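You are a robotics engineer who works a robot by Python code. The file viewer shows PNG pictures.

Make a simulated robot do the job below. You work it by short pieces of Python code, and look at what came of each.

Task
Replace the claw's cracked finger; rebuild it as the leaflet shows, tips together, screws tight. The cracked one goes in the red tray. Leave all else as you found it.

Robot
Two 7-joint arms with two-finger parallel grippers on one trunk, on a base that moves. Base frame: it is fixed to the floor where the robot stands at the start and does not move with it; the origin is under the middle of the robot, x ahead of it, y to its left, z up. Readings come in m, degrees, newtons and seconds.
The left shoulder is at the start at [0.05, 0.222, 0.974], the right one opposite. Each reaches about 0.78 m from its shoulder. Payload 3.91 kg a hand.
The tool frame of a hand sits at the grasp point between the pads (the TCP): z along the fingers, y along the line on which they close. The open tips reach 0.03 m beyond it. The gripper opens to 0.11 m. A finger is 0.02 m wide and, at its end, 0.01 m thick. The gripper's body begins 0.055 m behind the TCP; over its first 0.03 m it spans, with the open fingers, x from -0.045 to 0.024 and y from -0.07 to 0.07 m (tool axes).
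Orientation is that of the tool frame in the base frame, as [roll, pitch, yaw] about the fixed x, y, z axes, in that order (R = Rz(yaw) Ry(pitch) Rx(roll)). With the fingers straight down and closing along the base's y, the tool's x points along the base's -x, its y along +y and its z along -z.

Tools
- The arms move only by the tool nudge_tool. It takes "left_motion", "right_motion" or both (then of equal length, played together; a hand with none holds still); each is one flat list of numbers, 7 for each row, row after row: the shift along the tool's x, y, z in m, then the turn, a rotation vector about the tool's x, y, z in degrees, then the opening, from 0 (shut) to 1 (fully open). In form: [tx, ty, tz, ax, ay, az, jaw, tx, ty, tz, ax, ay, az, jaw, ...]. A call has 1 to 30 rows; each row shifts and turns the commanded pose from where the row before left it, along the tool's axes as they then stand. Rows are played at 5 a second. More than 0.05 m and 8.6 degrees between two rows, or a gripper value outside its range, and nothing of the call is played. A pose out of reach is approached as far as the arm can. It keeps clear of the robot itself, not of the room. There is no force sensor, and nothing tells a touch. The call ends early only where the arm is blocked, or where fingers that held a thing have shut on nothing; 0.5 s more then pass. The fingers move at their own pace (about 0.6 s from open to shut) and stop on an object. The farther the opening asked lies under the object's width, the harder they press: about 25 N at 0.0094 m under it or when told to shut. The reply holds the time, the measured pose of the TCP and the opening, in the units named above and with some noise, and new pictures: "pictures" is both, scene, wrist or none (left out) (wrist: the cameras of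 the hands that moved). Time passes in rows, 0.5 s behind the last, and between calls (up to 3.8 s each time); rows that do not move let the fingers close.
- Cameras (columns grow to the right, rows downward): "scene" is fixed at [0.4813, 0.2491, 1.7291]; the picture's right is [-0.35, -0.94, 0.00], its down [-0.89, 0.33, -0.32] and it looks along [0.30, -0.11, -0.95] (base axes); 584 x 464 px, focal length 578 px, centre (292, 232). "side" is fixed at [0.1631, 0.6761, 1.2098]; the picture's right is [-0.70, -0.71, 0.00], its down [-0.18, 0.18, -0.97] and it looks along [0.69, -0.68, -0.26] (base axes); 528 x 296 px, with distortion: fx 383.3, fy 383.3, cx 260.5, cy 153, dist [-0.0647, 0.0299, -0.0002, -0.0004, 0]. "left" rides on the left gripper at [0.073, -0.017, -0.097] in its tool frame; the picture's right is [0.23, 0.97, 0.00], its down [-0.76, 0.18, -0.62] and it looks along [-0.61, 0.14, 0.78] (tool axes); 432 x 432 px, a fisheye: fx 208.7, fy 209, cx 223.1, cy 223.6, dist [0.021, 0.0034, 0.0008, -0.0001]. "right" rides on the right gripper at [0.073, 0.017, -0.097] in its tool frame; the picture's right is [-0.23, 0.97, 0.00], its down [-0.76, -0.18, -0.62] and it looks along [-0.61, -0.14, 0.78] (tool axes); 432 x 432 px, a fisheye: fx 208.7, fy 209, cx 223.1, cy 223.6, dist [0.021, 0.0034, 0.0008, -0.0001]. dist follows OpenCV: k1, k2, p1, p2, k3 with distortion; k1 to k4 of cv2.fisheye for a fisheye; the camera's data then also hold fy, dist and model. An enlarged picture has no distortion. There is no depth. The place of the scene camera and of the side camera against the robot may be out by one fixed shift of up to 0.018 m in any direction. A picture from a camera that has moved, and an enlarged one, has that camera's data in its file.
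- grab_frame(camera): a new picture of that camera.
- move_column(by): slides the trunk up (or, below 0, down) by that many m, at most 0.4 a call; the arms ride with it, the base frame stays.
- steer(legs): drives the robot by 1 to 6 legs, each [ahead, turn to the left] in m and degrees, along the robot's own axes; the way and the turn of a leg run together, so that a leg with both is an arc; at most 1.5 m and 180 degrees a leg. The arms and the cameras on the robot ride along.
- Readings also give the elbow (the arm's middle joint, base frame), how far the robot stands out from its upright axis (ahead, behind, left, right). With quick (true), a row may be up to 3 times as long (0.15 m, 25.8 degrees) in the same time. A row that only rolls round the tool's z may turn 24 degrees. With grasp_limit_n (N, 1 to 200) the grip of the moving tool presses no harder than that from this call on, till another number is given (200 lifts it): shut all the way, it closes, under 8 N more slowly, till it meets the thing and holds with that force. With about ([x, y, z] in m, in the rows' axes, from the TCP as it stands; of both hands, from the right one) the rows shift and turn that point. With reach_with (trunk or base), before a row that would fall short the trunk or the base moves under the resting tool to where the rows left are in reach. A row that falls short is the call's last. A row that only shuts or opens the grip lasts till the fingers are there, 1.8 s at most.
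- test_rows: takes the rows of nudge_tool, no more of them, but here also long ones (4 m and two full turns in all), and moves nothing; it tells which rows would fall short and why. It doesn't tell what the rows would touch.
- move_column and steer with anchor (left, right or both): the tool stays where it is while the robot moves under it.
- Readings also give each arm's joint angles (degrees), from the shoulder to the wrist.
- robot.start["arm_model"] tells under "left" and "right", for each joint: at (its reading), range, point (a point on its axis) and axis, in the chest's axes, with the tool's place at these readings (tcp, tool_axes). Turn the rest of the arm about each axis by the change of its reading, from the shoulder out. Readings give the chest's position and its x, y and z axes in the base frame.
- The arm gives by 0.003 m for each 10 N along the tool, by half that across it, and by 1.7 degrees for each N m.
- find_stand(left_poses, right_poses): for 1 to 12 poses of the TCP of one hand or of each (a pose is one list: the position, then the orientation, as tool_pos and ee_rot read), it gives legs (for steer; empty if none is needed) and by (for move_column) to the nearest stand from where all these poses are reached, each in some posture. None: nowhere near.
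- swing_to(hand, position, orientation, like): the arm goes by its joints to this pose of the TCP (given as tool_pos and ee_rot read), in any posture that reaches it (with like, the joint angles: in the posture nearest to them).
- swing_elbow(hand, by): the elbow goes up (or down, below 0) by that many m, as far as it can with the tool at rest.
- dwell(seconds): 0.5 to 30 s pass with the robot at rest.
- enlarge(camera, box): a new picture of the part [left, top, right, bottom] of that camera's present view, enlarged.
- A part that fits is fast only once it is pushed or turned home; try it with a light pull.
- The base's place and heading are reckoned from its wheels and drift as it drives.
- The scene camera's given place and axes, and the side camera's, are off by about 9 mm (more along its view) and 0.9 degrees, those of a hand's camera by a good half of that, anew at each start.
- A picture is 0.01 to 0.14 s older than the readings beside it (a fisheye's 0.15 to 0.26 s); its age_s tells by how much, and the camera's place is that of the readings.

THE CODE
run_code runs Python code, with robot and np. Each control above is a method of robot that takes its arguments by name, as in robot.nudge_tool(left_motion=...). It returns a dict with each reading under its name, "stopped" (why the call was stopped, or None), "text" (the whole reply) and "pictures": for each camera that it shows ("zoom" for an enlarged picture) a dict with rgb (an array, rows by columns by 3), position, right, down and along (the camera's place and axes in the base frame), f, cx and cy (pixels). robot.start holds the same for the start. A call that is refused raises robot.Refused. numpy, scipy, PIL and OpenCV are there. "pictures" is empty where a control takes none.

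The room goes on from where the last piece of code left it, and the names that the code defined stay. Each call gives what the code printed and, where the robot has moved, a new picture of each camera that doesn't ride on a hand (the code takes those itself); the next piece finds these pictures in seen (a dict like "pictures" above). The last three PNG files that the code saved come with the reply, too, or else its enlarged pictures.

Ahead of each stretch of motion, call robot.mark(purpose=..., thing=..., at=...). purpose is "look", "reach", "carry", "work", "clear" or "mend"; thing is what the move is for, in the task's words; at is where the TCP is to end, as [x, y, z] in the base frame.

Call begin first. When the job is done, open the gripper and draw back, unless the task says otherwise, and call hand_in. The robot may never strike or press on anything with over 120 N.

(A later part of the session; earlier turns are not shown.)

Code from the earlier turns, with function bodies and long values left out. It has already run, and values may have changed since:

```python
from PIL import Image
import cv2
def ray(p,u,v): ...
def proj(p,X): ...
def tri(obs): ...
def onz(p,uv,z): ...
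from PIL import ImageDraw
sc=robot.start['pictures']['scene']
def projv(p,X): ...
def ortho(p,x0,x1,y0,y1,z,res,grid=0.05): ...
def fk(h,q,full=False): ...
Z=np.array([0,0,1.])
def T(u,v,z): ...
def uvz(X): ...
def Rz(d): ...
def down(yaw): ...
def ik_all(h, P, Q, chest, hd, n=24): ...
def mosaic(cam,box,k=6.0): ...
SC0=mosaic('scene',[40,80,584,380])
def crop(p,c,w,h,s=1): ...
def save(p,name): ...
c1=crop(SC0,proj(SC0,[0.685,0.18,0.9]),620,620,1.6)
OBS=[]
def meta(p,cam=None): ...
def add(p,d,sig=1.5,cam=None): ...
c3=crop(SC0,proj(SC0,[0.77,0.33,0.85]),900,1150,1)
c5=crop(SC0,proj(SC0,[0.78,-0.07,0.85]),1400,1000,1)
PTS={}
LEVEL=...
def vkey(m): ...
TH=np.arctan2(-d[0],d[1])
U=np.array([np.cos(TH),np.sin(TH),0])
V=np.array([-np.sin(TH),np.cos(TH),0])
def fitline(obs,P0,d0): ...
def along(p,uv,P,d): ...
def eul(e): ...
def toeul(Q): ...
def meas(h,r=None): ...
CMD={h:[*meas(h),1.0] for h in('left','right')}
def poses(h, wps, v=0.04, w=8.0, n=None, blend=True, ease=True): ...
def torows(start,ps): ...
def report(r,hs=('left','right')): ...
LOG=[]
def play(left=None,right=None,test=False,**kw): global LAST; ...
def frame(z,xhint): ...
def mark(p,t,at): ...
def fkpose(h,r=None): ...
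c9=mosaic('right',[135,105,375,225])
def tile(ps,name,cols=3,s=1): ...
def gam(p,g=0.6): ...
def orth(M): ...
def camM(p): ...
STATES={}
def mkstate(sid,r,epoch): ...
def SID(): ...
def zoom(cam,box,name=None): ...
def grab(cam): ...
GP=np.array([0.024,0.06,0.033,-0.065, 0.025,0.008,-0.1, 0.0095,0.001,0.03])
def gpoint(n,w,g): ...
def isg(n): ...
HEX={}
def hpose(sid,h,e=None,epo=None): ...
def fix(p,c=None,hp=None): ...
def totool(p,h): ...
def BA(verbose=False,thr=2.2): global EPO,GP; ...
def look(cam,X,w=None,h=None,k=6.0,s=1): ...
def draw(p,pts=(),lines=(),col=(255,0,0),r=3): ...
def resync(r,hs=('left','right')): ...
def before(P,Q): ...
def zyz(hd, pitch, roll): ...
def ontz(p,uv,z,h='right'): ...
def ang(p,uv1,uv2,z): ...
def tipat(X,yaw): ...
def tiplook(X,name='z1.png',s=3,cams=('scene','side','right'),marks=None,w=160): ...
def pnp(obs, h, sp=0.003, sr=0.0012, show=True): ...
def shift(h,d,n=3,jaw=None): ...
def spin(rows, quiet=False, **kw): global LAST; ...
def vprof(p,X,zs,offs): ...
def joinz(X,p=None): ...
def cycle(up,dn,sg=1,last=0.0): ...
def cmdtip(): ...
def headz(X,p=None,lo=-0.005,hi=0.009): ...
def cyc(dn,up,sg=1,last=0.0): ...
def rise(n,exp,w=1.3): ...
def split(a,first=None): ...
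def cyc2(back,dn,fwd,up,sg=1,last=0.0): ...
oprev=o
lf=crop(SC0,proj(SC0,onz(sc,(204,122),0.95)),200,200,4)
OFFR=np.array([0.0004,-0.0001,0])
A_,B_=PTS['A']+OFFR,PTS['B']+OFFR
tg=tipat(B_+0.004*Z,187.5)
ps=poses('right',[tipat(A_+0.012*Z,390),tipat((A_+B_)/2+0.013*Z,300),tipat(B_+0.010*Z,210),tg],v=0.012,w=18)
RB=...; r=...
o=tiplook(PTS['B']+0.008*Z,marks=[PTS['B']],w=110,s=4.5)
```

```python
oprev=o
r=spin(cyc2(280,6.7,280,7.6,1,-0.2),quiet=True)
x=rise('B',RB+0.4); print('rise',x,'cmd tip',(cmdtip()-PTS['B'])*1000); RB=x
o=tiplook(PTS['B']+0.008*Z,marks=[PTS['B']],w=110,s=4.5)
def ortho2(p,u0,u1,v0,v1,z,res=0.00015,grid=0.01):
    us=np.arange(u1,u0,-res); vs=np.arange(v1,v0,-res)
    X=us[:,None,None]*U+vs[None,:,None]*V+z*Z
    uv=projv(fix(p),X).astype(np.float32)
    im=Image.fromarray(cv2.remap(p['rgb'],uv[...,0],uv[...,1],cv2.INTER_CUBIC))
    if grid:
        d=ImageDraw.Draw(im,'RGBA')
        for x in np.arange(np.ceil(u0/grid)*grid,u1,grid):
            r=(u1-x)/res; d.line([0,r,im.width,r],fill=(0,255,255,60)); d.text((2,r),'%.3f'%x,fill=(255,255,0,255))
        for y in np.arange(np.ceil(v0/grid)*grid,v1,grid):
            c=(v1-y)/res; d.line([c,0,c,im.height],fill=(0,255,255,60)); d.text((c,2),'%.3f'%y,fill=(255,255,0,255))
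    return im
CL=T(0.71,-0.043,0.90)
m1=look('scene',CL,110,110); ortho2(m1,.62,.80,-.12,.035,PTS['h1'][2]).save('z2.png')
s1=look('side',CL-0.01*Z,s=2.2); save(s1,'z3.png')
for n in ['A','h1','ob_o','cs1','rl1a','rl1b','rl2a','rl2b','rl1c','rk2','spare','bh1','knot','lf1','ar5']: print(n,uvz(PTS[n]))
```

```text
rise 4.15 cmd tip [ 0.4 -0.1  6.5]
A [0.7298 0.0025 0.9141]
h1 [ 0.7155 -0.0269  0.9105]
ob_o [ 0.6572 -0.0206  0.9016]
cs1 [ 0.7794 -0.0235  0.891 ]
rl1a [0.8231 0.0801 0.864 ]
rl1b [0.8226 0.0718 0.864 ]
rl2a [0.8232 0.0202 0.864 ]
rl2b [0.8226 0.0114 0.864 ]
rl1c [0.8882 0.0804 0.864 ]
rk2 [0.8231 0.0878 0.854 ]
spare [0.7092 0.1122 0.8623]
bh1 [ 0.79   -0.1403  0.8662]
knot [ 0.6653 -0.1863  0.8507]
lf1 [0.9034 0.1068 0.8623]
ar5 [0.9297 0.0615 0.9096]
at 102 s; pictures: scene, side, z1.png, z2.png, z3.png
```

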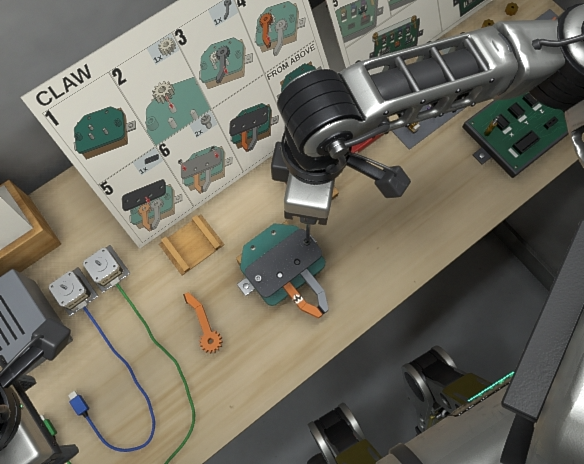

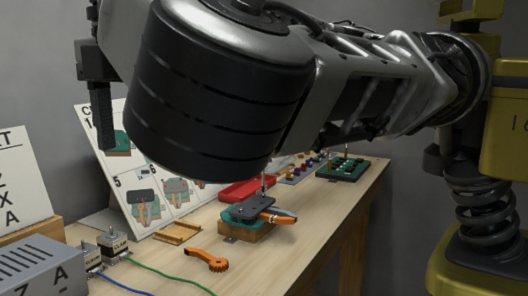

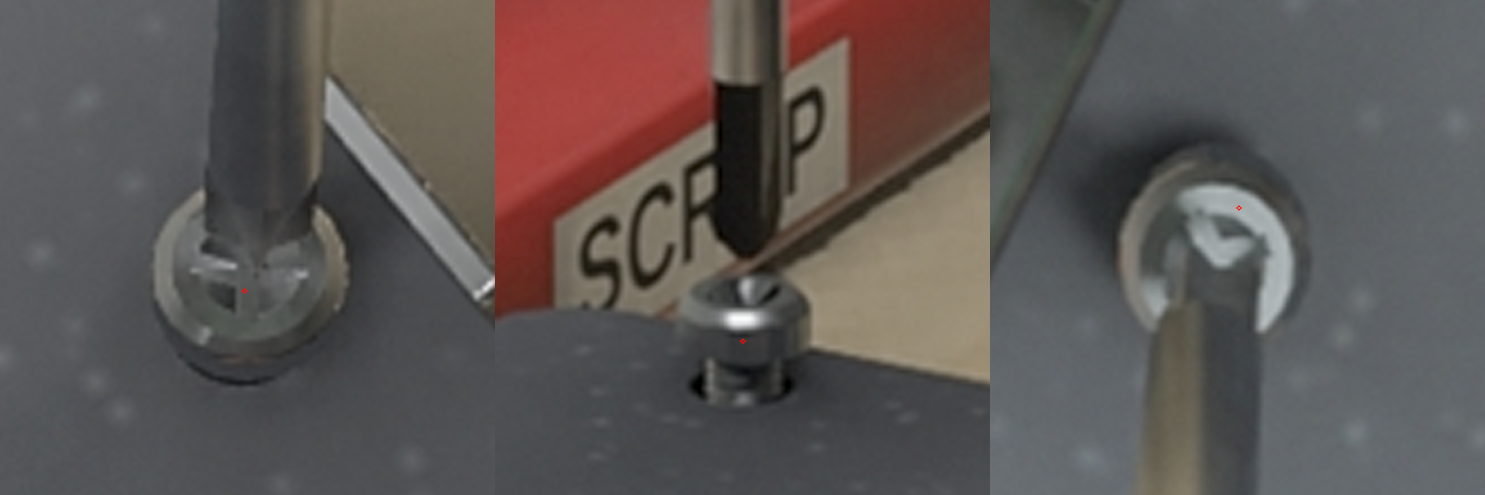

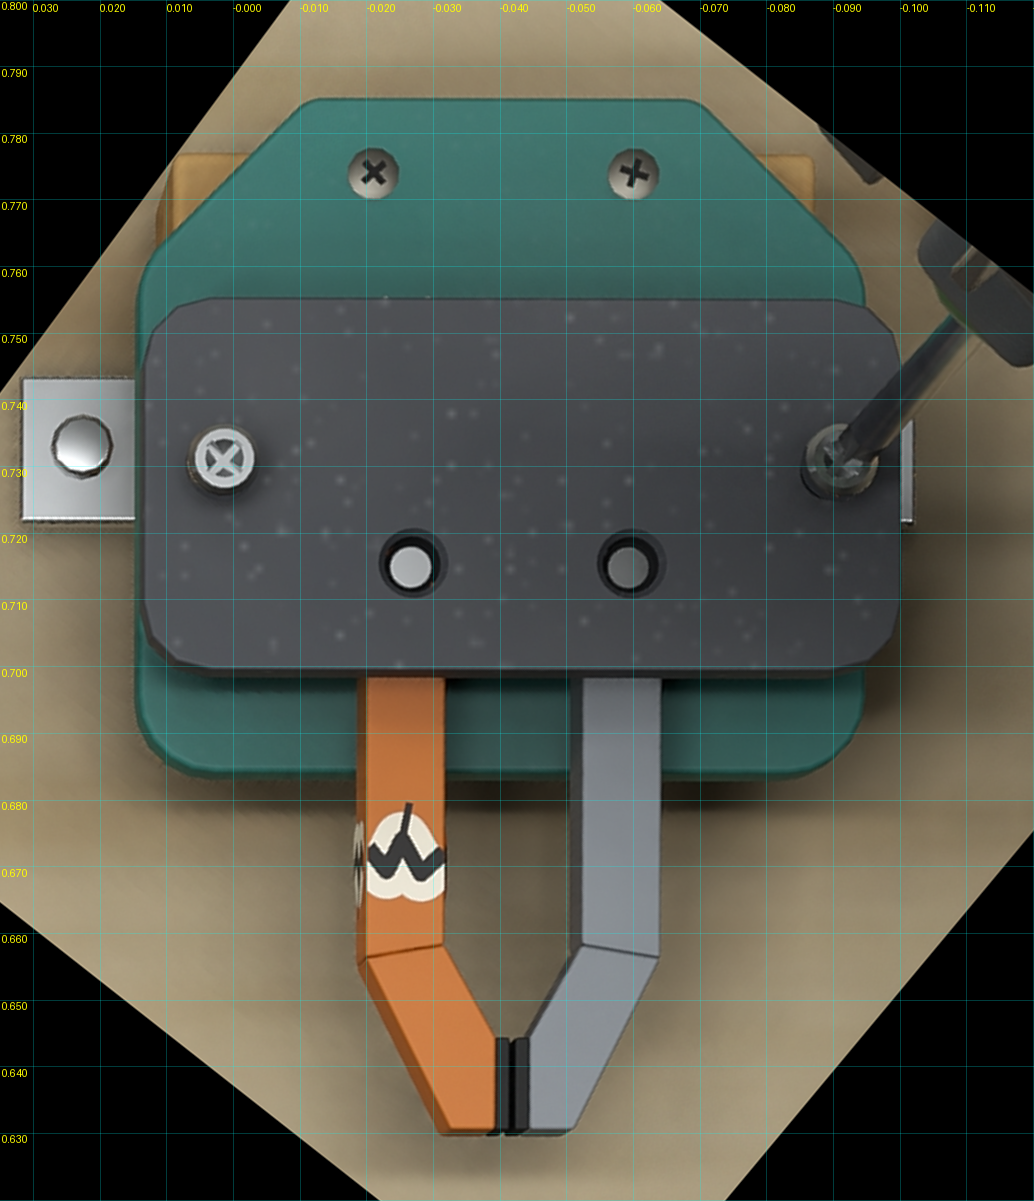

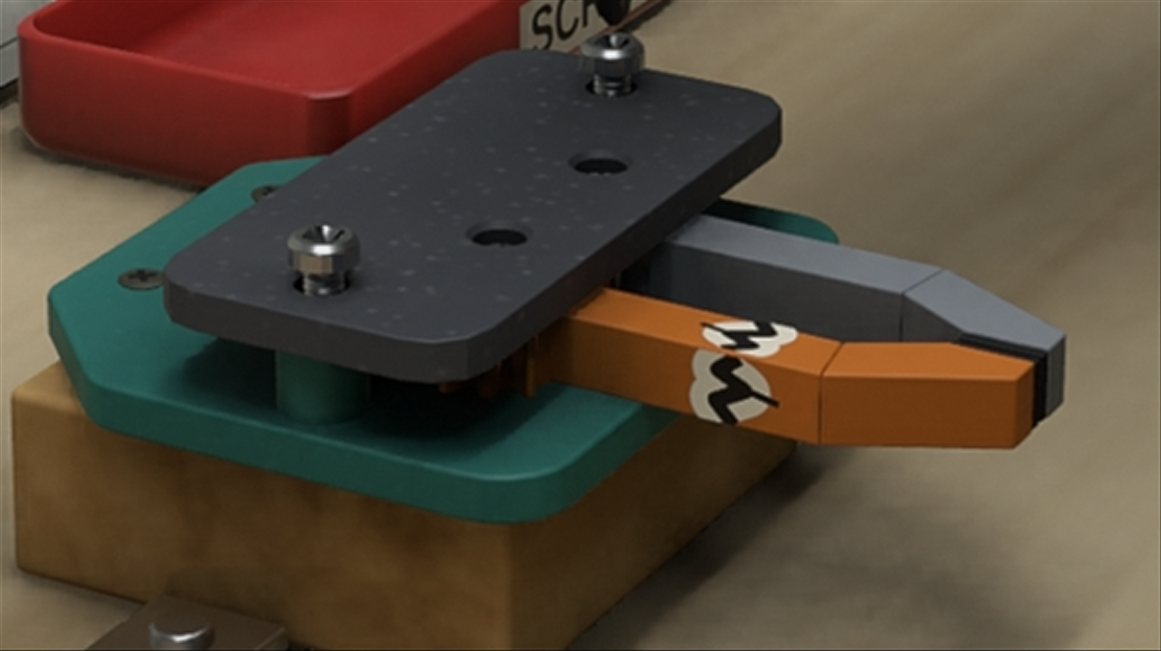

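```python
m6=[m for m,n,uv,s in OBS if m['sid']==6 and m['cam']=='right' and n=='A'][0]
add(m6,dict(bolt2=(738,662),br3=(707,625),br4=(772,632)),1.5); add(c9,dict(bolt2=(60,523),br3=(99,513),br4=(71,542)),1.5); add(c1,dict(br3=(694,84),br4=(777,185)),1.5)
LEVEL[7]+=['br3','br4']; LEVEL[8]+=['bolt2']
for n in('bolt2','br3','br4'):
    PTS[n],e=tri([(fix(m),uv) for m,k,uv,s in OBS if k==n]); print(n,uvz(PTS[n]),e)
THD=np.degrees(TH)
YP=THD+90-0.15
GPL=T(0.7276,-0.0434,0.9338)
mark('reach','cover plate',GPL)
YR=187.5+231
psl=poses('left',[(GPL+0.07*Z+0.03*V,down(YP),0.7),(GPL+0.025*Z,down(YP),0.68)],v=0.03)
psr=poses('right',[tipat(B_+0.03*Z-0.01*V,YR),tipat(T(0.66,-0.36,0.95),YR-20)],n=len(psl)-3)
play(left=psl,right=psr,test=True)
r=play(left=psl,right=psr)
pl=grab('left'); Image.fromarray(pl['rgb']).resize((864,864),Image.LANCZOS).save('l.png')
def usecmd(h,off=0):
    s=STATES[(SID(),h)]; s['P']=CMD[h][0]+off
usecmd('left')
FIXED=['cs1','cs2','bh1','bh2','bk1','bk2','bk3','bk4','knot','bolt','bolt2','br1','br2','br3','br4','rk1','rk2','rk3','lf1','lf2','ar5','lbolt','ms','mp','wb']
def vis(p,names):
    f=fix(p); return [n for n in names if (PTS[n]-f['position'])@f['along']>0.02 and (np.abs(proj(f,PTS[n])-np.array(p['rgb'].shape[1::-1])/2)<np.array(p['rgb'].shape[1::-1])/2).all()]
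def drawn(p,names,name):
    ns=vis(p,names); save(draw(p,[PTS[n] for n in ns],r=2),name); print({n:tuple(int(round(a)) for a in proj(fix(p),PTS[n])) for n in ns})
b1=mosaic('left',[100,40,360,260],4.5); drawn(b1,FIXED+['h1','h2','gb_o','gb_i','ob_o','ob_i'],'z1.png')
```

```text
bolt2 [ 0.7452 -0.1057  0.8572] [0.35, 0.35]
br3 [ 0.7565 -0.1147  0.8535] [0.61, 0.39, 0.23]
br4 [ 0.7337 -0.1141  0.8547] [0.33, 0.66, 0.36]
15 rows: every row is in reach
t 105.1 stopped None chest [0.3435, 0.0259, 1.1834]
left uvz [ 0.7274 -0.0446  0.9573] err mm [-0.2 -1.2 -1.5] deg [0.1 0.2 0.2] w 0.077 q [106.8, 27.5, -116.2, 111.6, -81.9, 68.0, -3.0] elb [0.7  0.22 1.25]
right uvz [ 0.6621 -0.3623  1.1289] err mm [ 2.7 -0.6 -1.5] deg [0.  0.  0.3] w 0.0312 q [105.3, 59.4, -80.0, 116.9, -72.0, 106.8, -148.9] elb [ 0.48 -0.57  1.23]
{'cs1': (494, 848), 'cs2': (503, 693), 'bh1': (498, 221), 'bk1': (419, 326), 'bk2': (565, 370), 'knot': (1196, 109), 'bolt': (609, 931), 'bolt2': (690, 504), 'br1': (575, 943), 'br2': (637, 954), 'br3': (651, 443), 'br4': (746, 474), 'rk1': (214, 1005), 'rk2': (390, 1034), 'rk3': (381, 846), 'lf1': (170, 1049), 'lf2': (92, 810), 'mp': (269, 1115), 'wb': (480, 918), 'h1': (734, 924), 'h2': (772, 803), 'gb_o': (1008, 819), 'gb_i': (977, 858), 'ob_o': (928, 965), 'ob_i': (939, 929)}
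at 105 s; pictures: scene, side, l.png, z1.png
```

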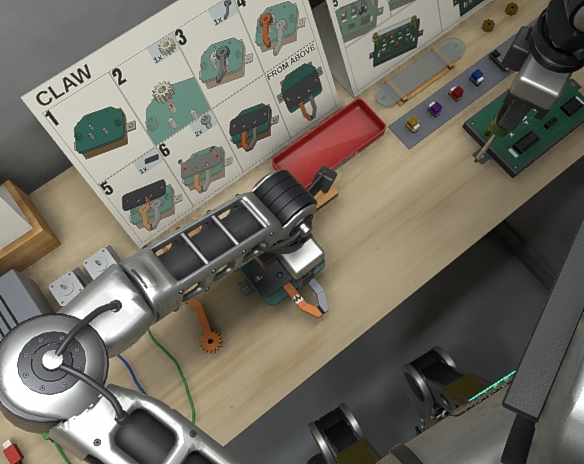

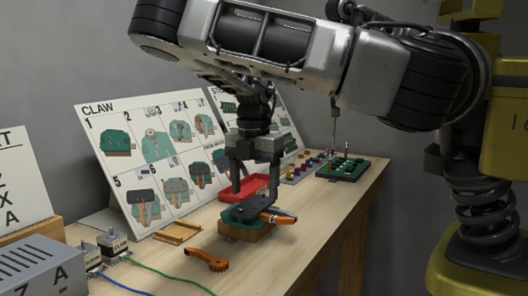

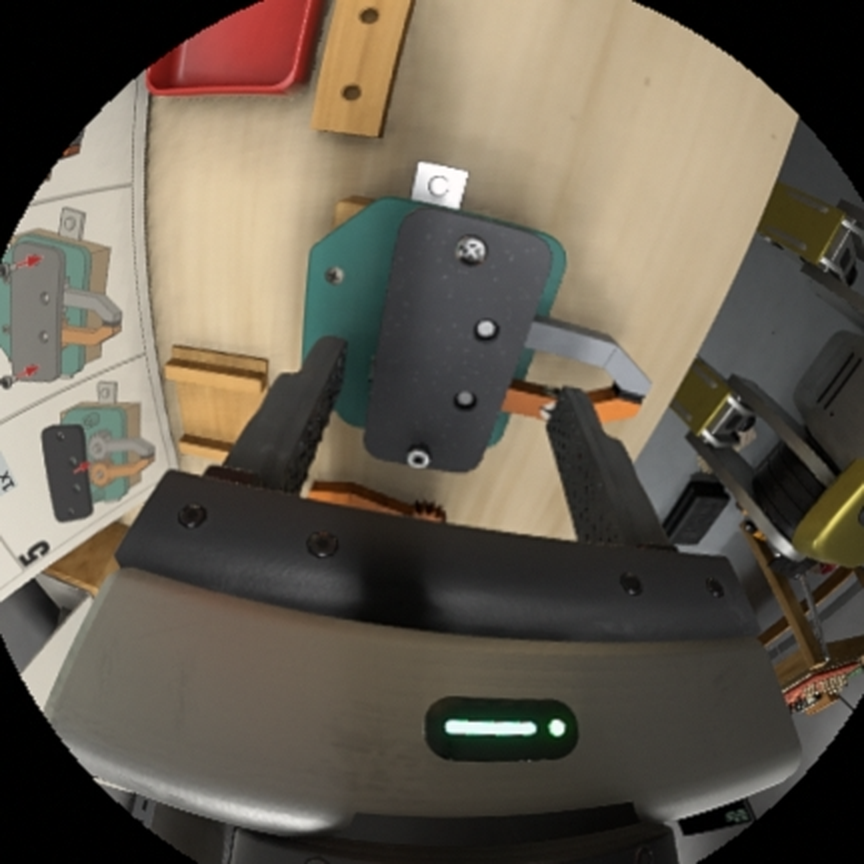

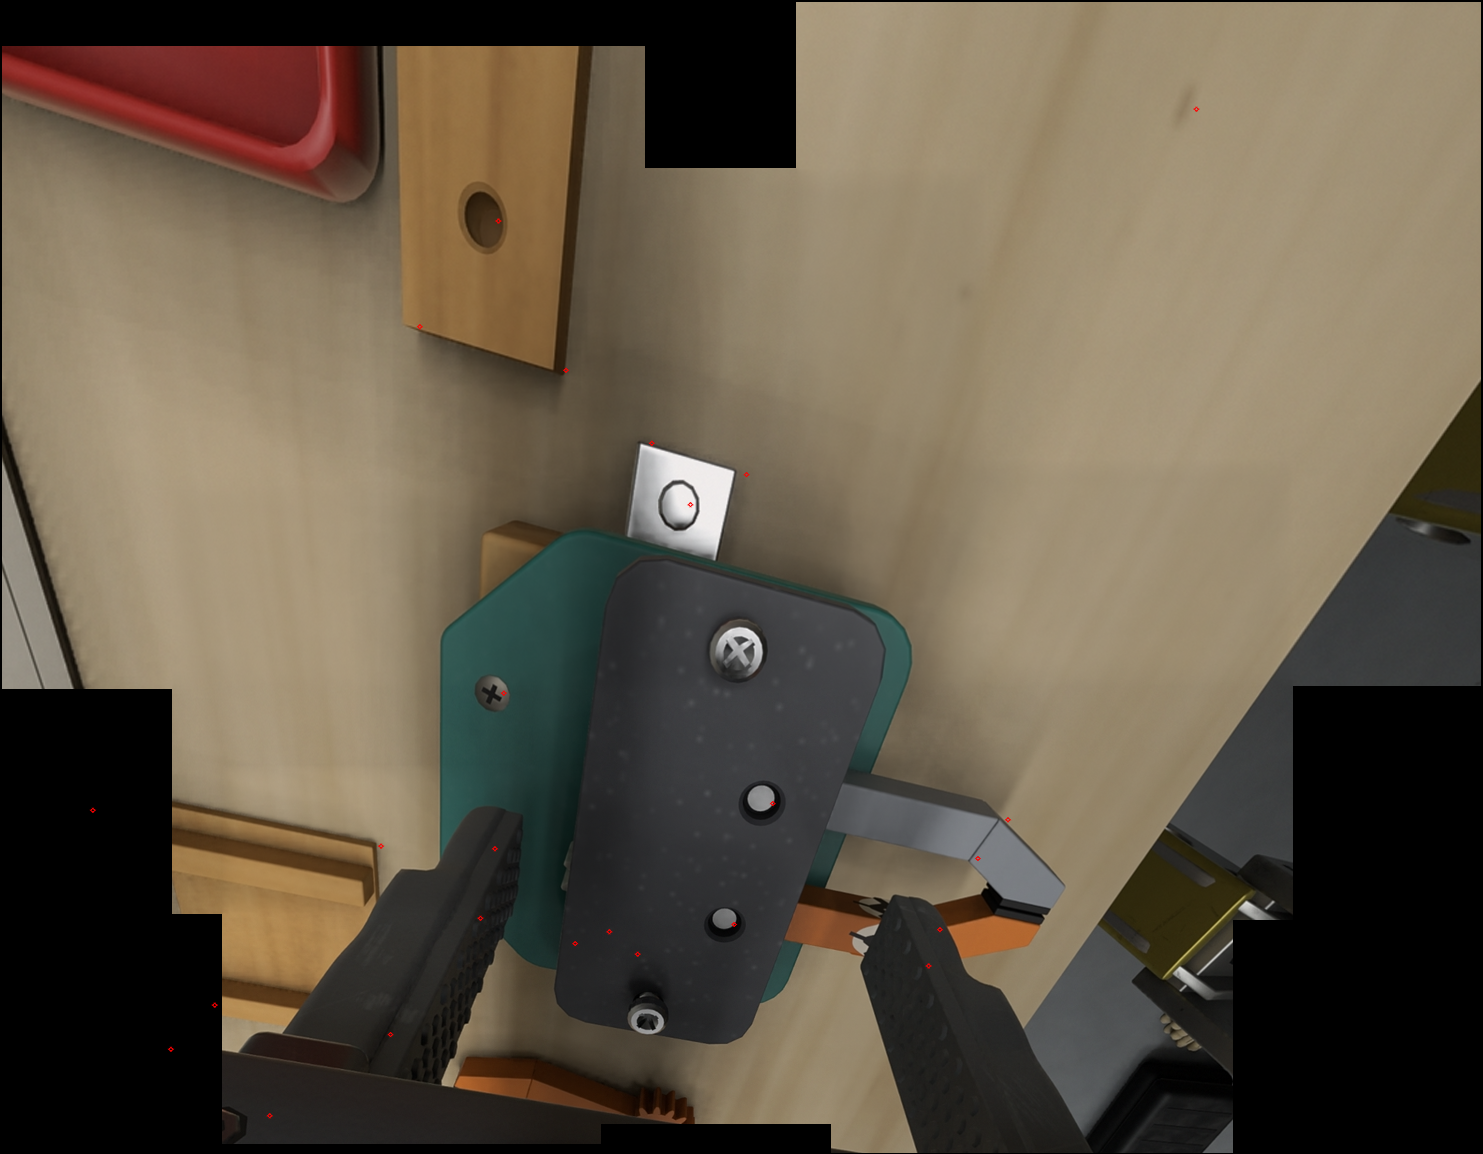

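```python
d=dict(cs2=(492,693),bh1=(483,217),bk1=(402,323),bk2=(553,369),knot=(1185,106),bolt2=(679,505),br3=(640,443),br4=(735,471),rk3=(377,844),h1=(724.5,924),h2=(762,803),gb_o=(1000,819),gb_i=(968,860))
x=pnp([(b1,d)],'left'); add(b1,d,1.5)
print([ (i,r['right_gripper_width']) for i,r in enumerate(LOG)])
def gpts(h,sid=None):
    sid=SID() if sid is None else sid; P,Q=hpose(sid,h); return {n:P+Q@gpoint(n,STATES[(sid,h)]['w'],GP) for n in('f++','f+-','f-+','f--')}
s1=look('side',GPL-0.01*Z,s=2.4); g=gpts('left'); save(draw(gam(s1,.7),g.values(),r=2),'z1.png'); print({n:proj(fix(s1),X).round() for n,X in g.items()})
s2=look('scene',GPL-0.01*Z,s=2); save(draw(gam(s2,.7),g.values(),r=2),'z2.png'); print({n:proj(fix(s2),X).round() for n,X in g.items()})
```

```text
true-cmd mm [-2.42 -0.37 -0.65] rot vs cmd deg [0.11 0.25 0.12] res [-0.5 -0.6  0.7  1.2  4.9  1.8 -0.5 -1.3  0.1 -1.   0.5 -2.6  0.3 -2.2  0.8  2.8 -7.4  2.8 -0.7  0.9 -0.6  0.5 -2.4  0.6  0.8 -2.4]
[(0, 0.0599), (1, 0.0502), (2, 0.033), (3, 0.033), (4, 0.033), (5, 0.033), (6, 0.033), (7, 0.033), (8, 0.033), (9, 0.033), (10, 0.033), (11, 0.033), (12, 0.033), (13, 0.033), (14, 0.033), (15, 0.033), (16, 0.033), (17, 0.033), (18, 0.033), (19, 0.033), (20, 0.033), (21, 0.033), (22, 0.0312)]
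{'f++': array([926., 353.]), 'f+-': array([450., 261.]), 'f-+': array([864., 398.]), 'f--': array([381., 302.])}
{'f++': array([862., 669.]), 'f+-': array([463., 180.]), 'f-+': array([737., 765.]), 'f--': array([339., 272.])}
at 105 s; pictures: z1.png, z2.png
```

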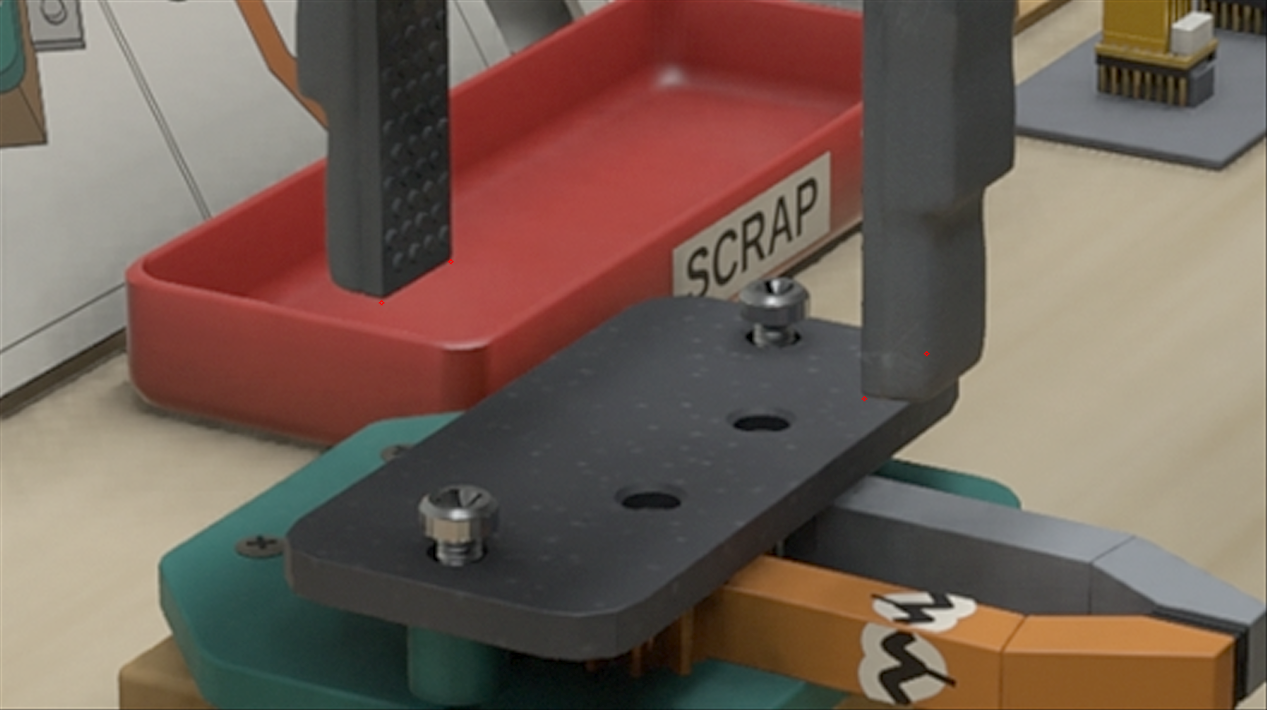

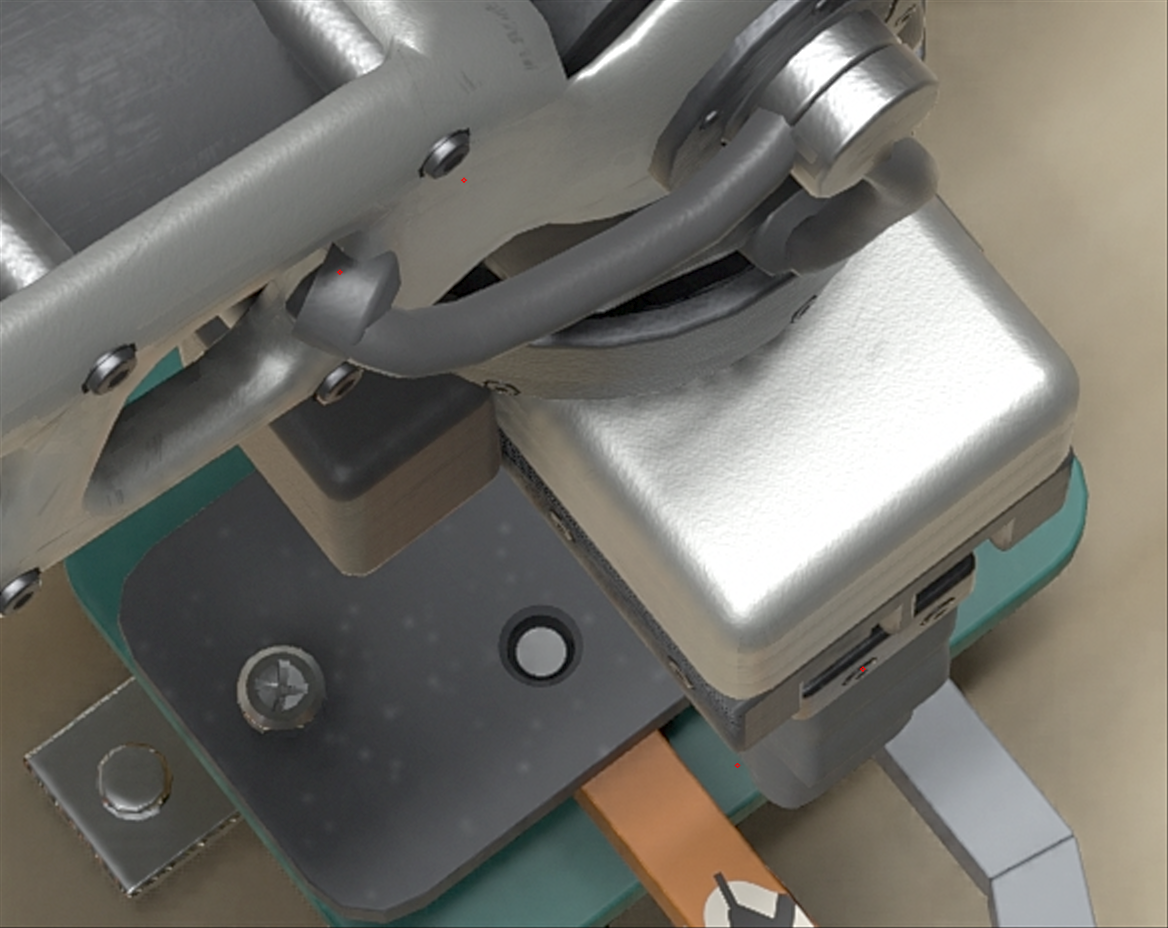

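```python
add(s1,{'left:f+-':(451,258),'left:f--':(382,297),'left:f-+':(864,394)},3)
OFF={}
def setoff(h):
    P,Q=hpose(SID(),h); OFF[h]=(P-CMD[h][0],Q@CMD[h][1].T)
def want(h,P,Q,j): return (np.array(P)-OFF[h][0],OFF[h][1].T@Q,j)
def guess(h):
    s=STATES[(SID(),h)]; s['P']=CMD[h][0]+OFF[h][0]; HEX.pop((SID(),h),None)
setoff('left')
REFS={}
def patch(p,X,half,res):
    g=np.arange(-round(half/res),round(half/res)+1)*res
    uv=projv(p,X+g[:,None,None]*U+g[None,:,None]*V).astype(np.float32)
    return cv2.GaussianBlur(cv2.remap(p['rgb'],uv[...,0],uv[...,1],cv2.INTER_LINEAR),(0,0),1.0).astype(np.float32)
def addref(p,d):
    f=fix(p)
    for n,uv in d.items():
        X=onz(f,uv,PTS[n][2]); REFS.setdefault(n,[]).append(((X-f['position'])/np.linalg.norm(X-f['position']),patch(f,X,0.0048,0.00012)))
addref(b1,d)
addref(c1,dict(cs1=(167,239),cs2=(364.5,93),h1=(424.5,500),h2=(591,374),br1=(13,593),br2=(97,697),bolt=(100,605),gb_i=(786,686),gb_o=(851,653)))
addref(c5,dict(bh1=(91,657),bh2=(194,581),bk1=(6,657),bk2=(73,736),bk3=(280,585),bk4=(212,505),knot=(514,919)))
addref(c3,dict(rk1=(327,445),rk2=(466,630),rk3=(721,445),ms=(61,577),mp=(153,617)))
def track(h,names,minc=0.75,show=None):
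    guess(h); p0=dict(pl,cam=h,sid=SID()); out=[]; ims=[]
    for n in names:
        c=proj(fix(p0),PTS[n])
        if np.abs(c-216).max()>200 or np.linalg.norm(c-223)>215: print(n,'out',end='; '); continue
        dist=np.linalg.norm(PTS[n]-fix(p0)['position']); k=min(6,dist/0.15*5.5); w=216/k; c=np.clip(c,w,432-w)
        p=zoom(h,[c[0]-w,c[1]-w,c[0]+w,c[1]+w]); f=fix(p); dv=(PTS[n]-f['position'])/dist
        ref=max(REFS[n],key=lambda a:a[0]@dv)[1]; cur=patch(f,PTS[n],0.0084,0.00012)
        m=cv2.matchTemplate(cur,ref,cv2.TM_CCOEFF_NORMED); i,j=np.unravel_index(m.argmax(),m.shape); c0=(m.shape[0]-1)/2
        print(n,round(float(m.max()),2),end='; ')
        if m.max()<minc or min(i,j)==0 or max(i,j)==m.shape[0]-1: continue
        di=(m[i-1,j]-m[i+1,j])/(2*(m[i-1,j]-2*m[i,j]+m[i+1,j])); dj=(m[i,j-1]-m[i,j+1])/(2*(m[i,j-1]-2*m[i,j]+m[i,j+1]))
        out.append((p,{n:proj(f,PTS[n]+0.00012*((i+di-c0)*U+(j+dj-c0)*V))}))
    print(); pnp(out,h); P,Q=hpose(SID(),h)
    print('true',uvz(P),'tilt',np.degrees(uvz(Q[:,2])[:2]).round(2),'yaw-TH',round((np.degrees(np.arctan2(-Q[1,0],-Q[0,0]))-THD)%360,2)); return out
mark('reach','cover plate',GPL)
r=play(left=poses('left',[want('left',GPL,down(YP),0.59)],v=0.01))
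NP=['cs2','bh1','bk1','bk2','bolt2','br3','br4','h2','h1','gb_o','gb_i']
ob=track('left',NP); print(uvz(GPL))
s1=look('side',GPL-0.02*Z,s=2.4); g=gpts('left'); save(draw(gam(s1,.7),g.values(),r=2),'z1.png')
```

```text
t 106.5 stopped None chest [0.3436, 0.0259, 1.1834]
left uvz [ 0.731  -0.044   0.9332] err mm [ 1.  -1.  -1.3] deg [0.01 0.25 0.33] w 0.0639 q [104.1, 27.2, -117.8, 110.7, -85.1, 65.8, -2.7] elb [0.7  0.22 1.24]
cs2 0.96; bh1 1.0; bk1 0.98; bk2 0.99; bolt2 0.99; br3 1.0; br4 1.0; h2 0.87; h1 0.99; gb_o 0.88; gb_i 0.74; 
true-cmd mm [-1.93  0.6   0.28] rot vs cmd deg [-0.03  0.26  0.19] res [-0.9 -0.6 -0.   0.5  3.8  1.3 -1.4 -2.1  0.4 -3.1 -0.6 -3.2  0.2  2.6  1.5  1.4  0.3  2.2 -2.4 -0.4]
true [ 0.7281 -0.0424  0.9347] tilt [-0.01 -0.13] yaw-TH 89.92
[ 0.7276 -0.0434  0.9338]
at 107 s; pictures: scene, side, z1.png
```

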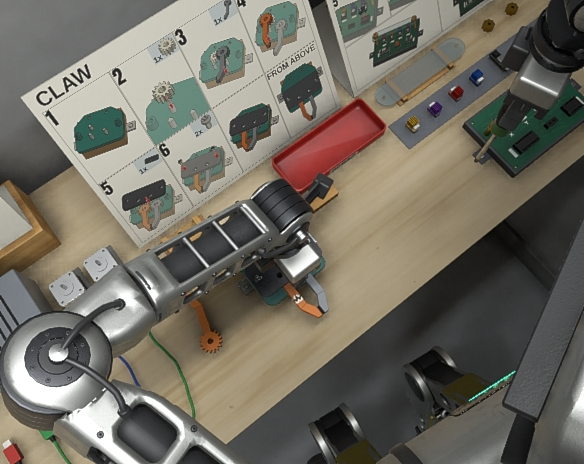

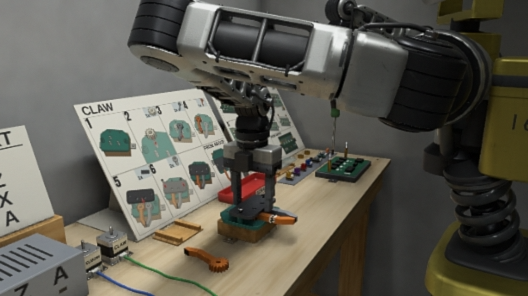

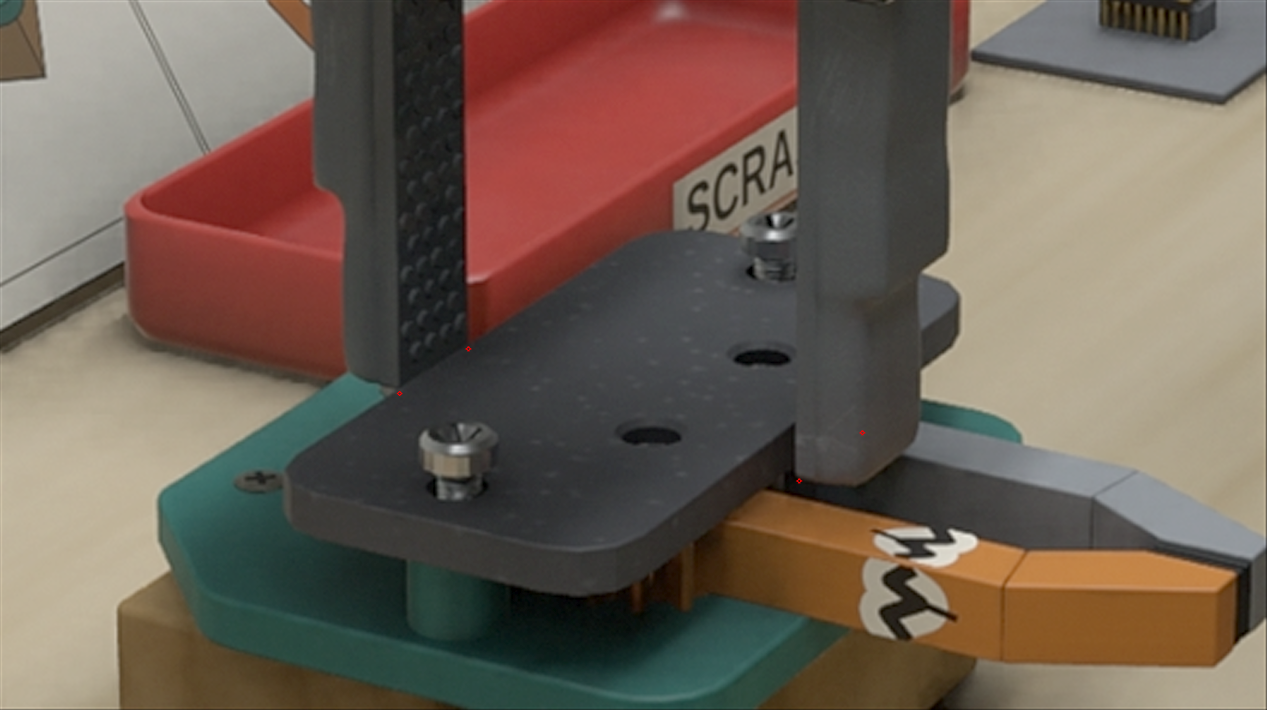

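```python
ps=shift('left',T(-0.0005,-0.0005,-0.0016),2,jaw=0.545); ps+=[[ps[-1][0],ps[-1][1],0.0]]
r=play(left=ps)
NP=['cs2','bh1','bk1','bk2','bolt2','br3','br4','gb_o']
ob=track('left',NP); PLATE_CMD=[a.copy() if hasattr(a,'copy') else a for a in CMD['left']]; PLATE_TRUE=hpose(SID(),'left')
PW0=mosaic('left',[130,50,320,270],4); PS0=look('side',GPL-0.02*Z,s=2.4); PC0=look('scene',GPL-0.02*Z+0.02*V,s=2)
mark('carry','cover plate',GPL+0.012*Z)
r=play(left=[[CMD['left'][0]+z*Z,CMD['left'][1],0] for z in(.001,.003,.006,.009,.012)])
s1=look('side',GPL-0.02*Z,s=2.4); tile([gam(PS0,.7),gam(s1,.7)],'z1.png',1)
PW1=mosaic('left',[130,50,320,270],4); tile([PW0,PW1],'z2.png',2)
```

```text
t 107.5 stopped None chest [0.3434, 0.0259, 1.1834]
left uvz [ 0.7293 -0.0439  0.9335] err mm [-0.2 -0.4  0.6] deg [0.01 0.25 0.23] w 0.0556 q [103.9, 27.0, -117.9, 110.7, -85.3, 65.8, -2.4] elb [0.7  0.22 1.24]
cs2 0.99; bh1 1.0; bk1 0.98; bk2 0.99; bolt2 0.98; br3 1.0; br4 1.0; gb_o 0.89; 
true-cmd mm [-1.75  0.53  0.4 ] rot vs cmd deg [0.04 0.32 0.16] res [-0.9  0.7 -0.5  0.2  2.8  1.4 -1.6 -1.7  0.8 -2.7  0.1 -2.2  1.   3.  -0.8  0.7]
true [ 0.7278 -0.043   0.9332] tilt [-0.07 -0.07] yaw-TH 89.89
t 109.0 stopped None chest [0.3436, 0.0259, 1.1834]
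left uvz [ 0.7313 -0.0434  0.9451] err mm [1.8 0.2 0.2] deg [0.01 0.25 0.23] w 0.0556 q [105.1, 27.5, -116.9, 111.0, -83.9, 67.0, -3.0] elb [0.7  0.22 1.24]
at 109 s; pictures: scene, side, z1.png, z2.png
```

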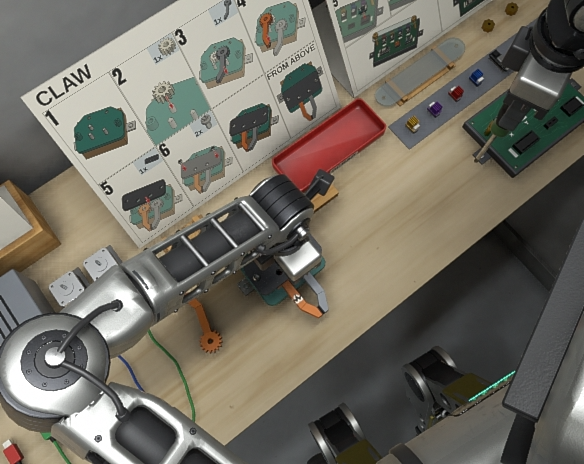

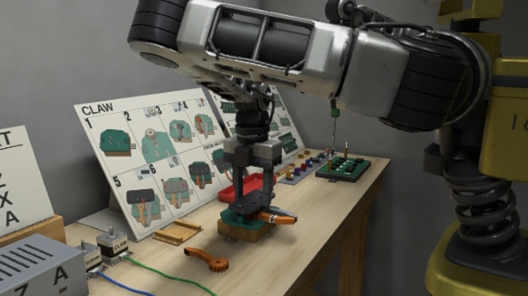

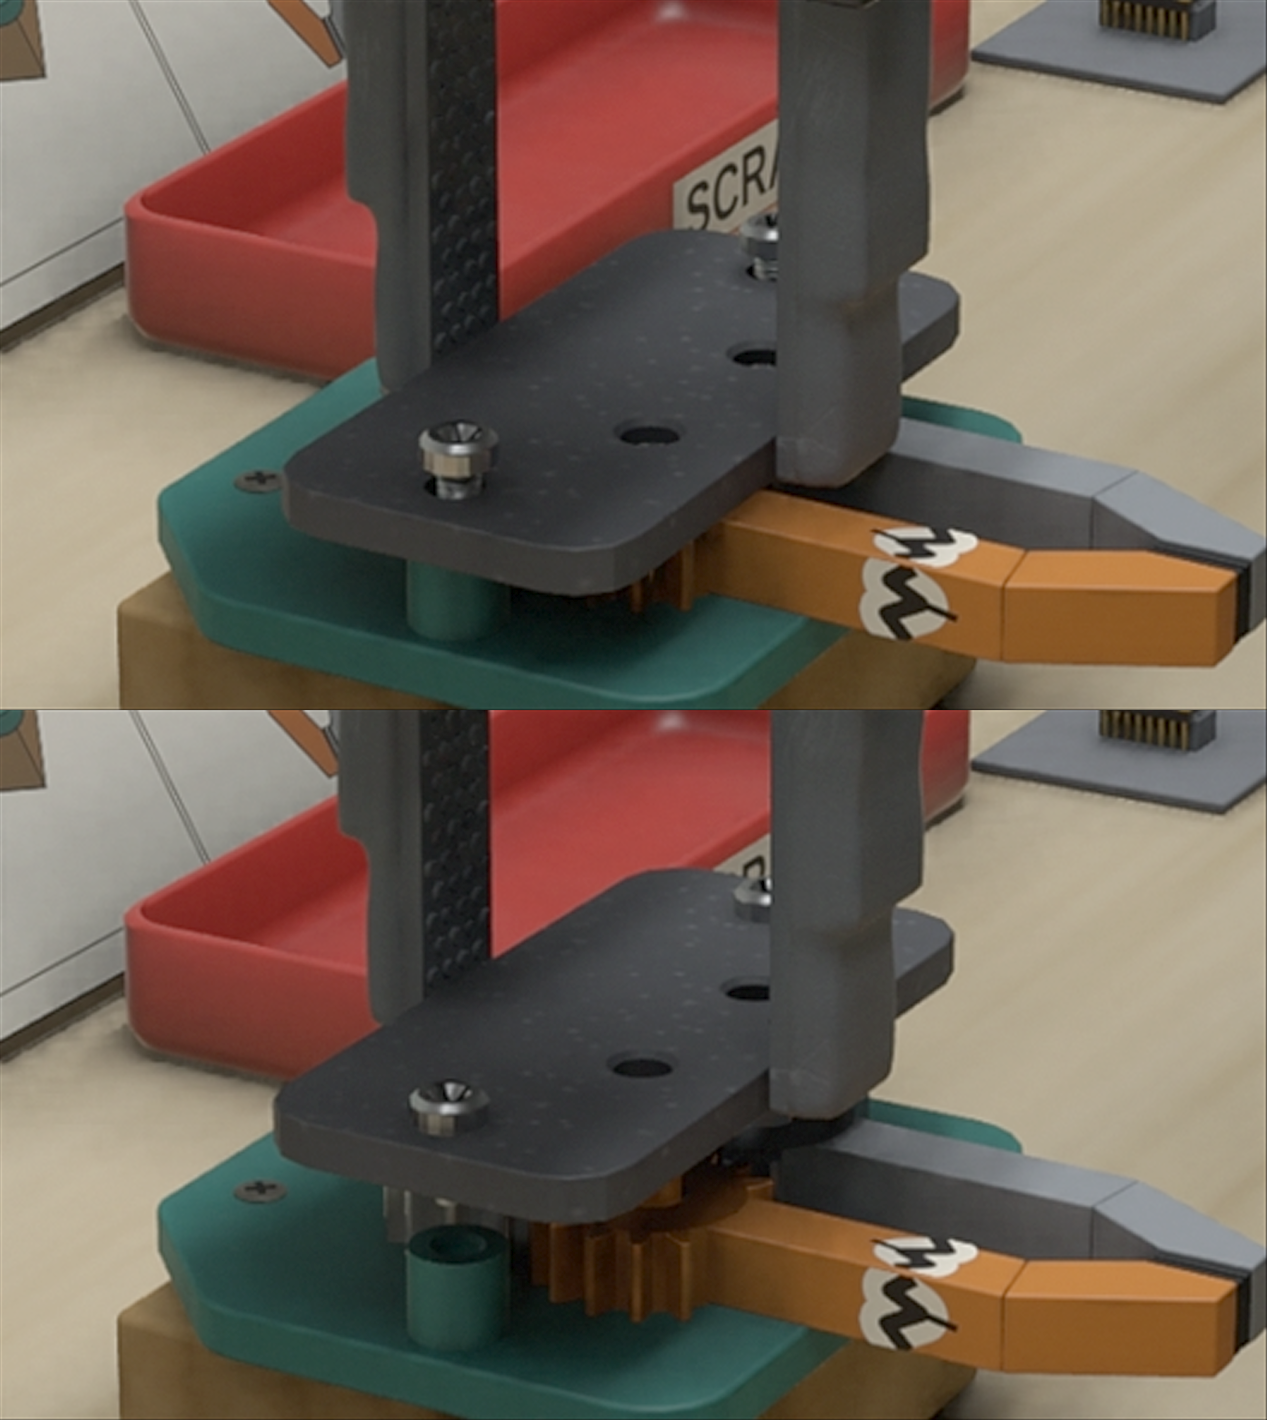

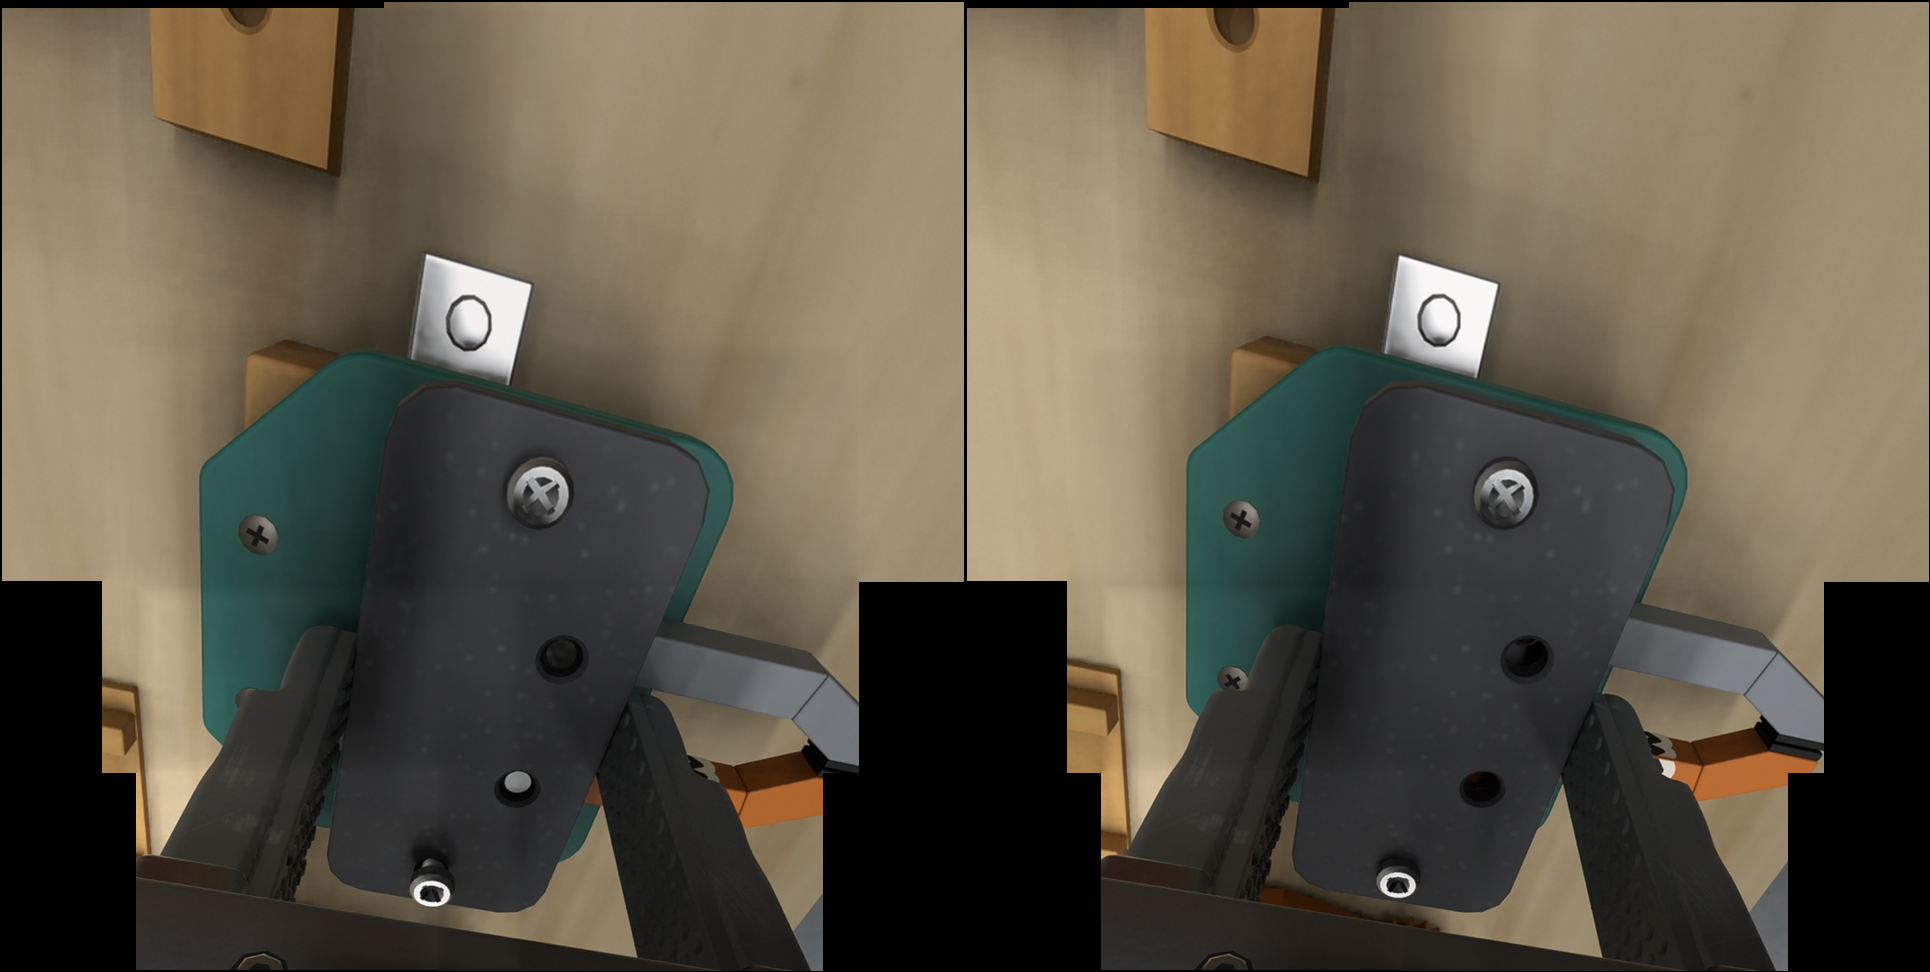

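```python
DR=T(0.8505-0.7278,0.046+0.0434,-0.0405-0.0006)
RACK=PLATE_CMD[0]+DR; QP=PLATE_CMD[1]
mark('carry','cover plate',RACK)
P0=CMD['left'][0]
ps=poses('left',[(P0+0.012*Z+0.004*U,QP,0),(RACK+0.06*Z-0.004*U,QP,0),(RACK+0.02*Z,QP,0),(RACK+0.003*Z,QP,0)],v=0.016)+[[RACK+0.001*Z,QP,0],[RACK,QP,0]]
r=play(left=ps)
s1=look('side',RACK-0.025*Z,s=2.4); save(gam(s1,.7),'z1.png')
PW2=mosaic('left',[130,50,320,270],4); save(PW2,'z2.png')
```

```text
t 112.7 stopped None chest [0.3431, 0.0257, 1.1829]
left uvz [0.8534 0.0444 0.8944] err mm [ 1.2 -1.5  2.6] deg [0.11 0.35 0.23] w 0.0556 q [97.3, 33.8, -120.3, 85.7, -81.1, 64.5, -33.8] elb [0.69 0.25 1.21]
at 113 s; pictures: scene, side, z1.png, z2.png
```

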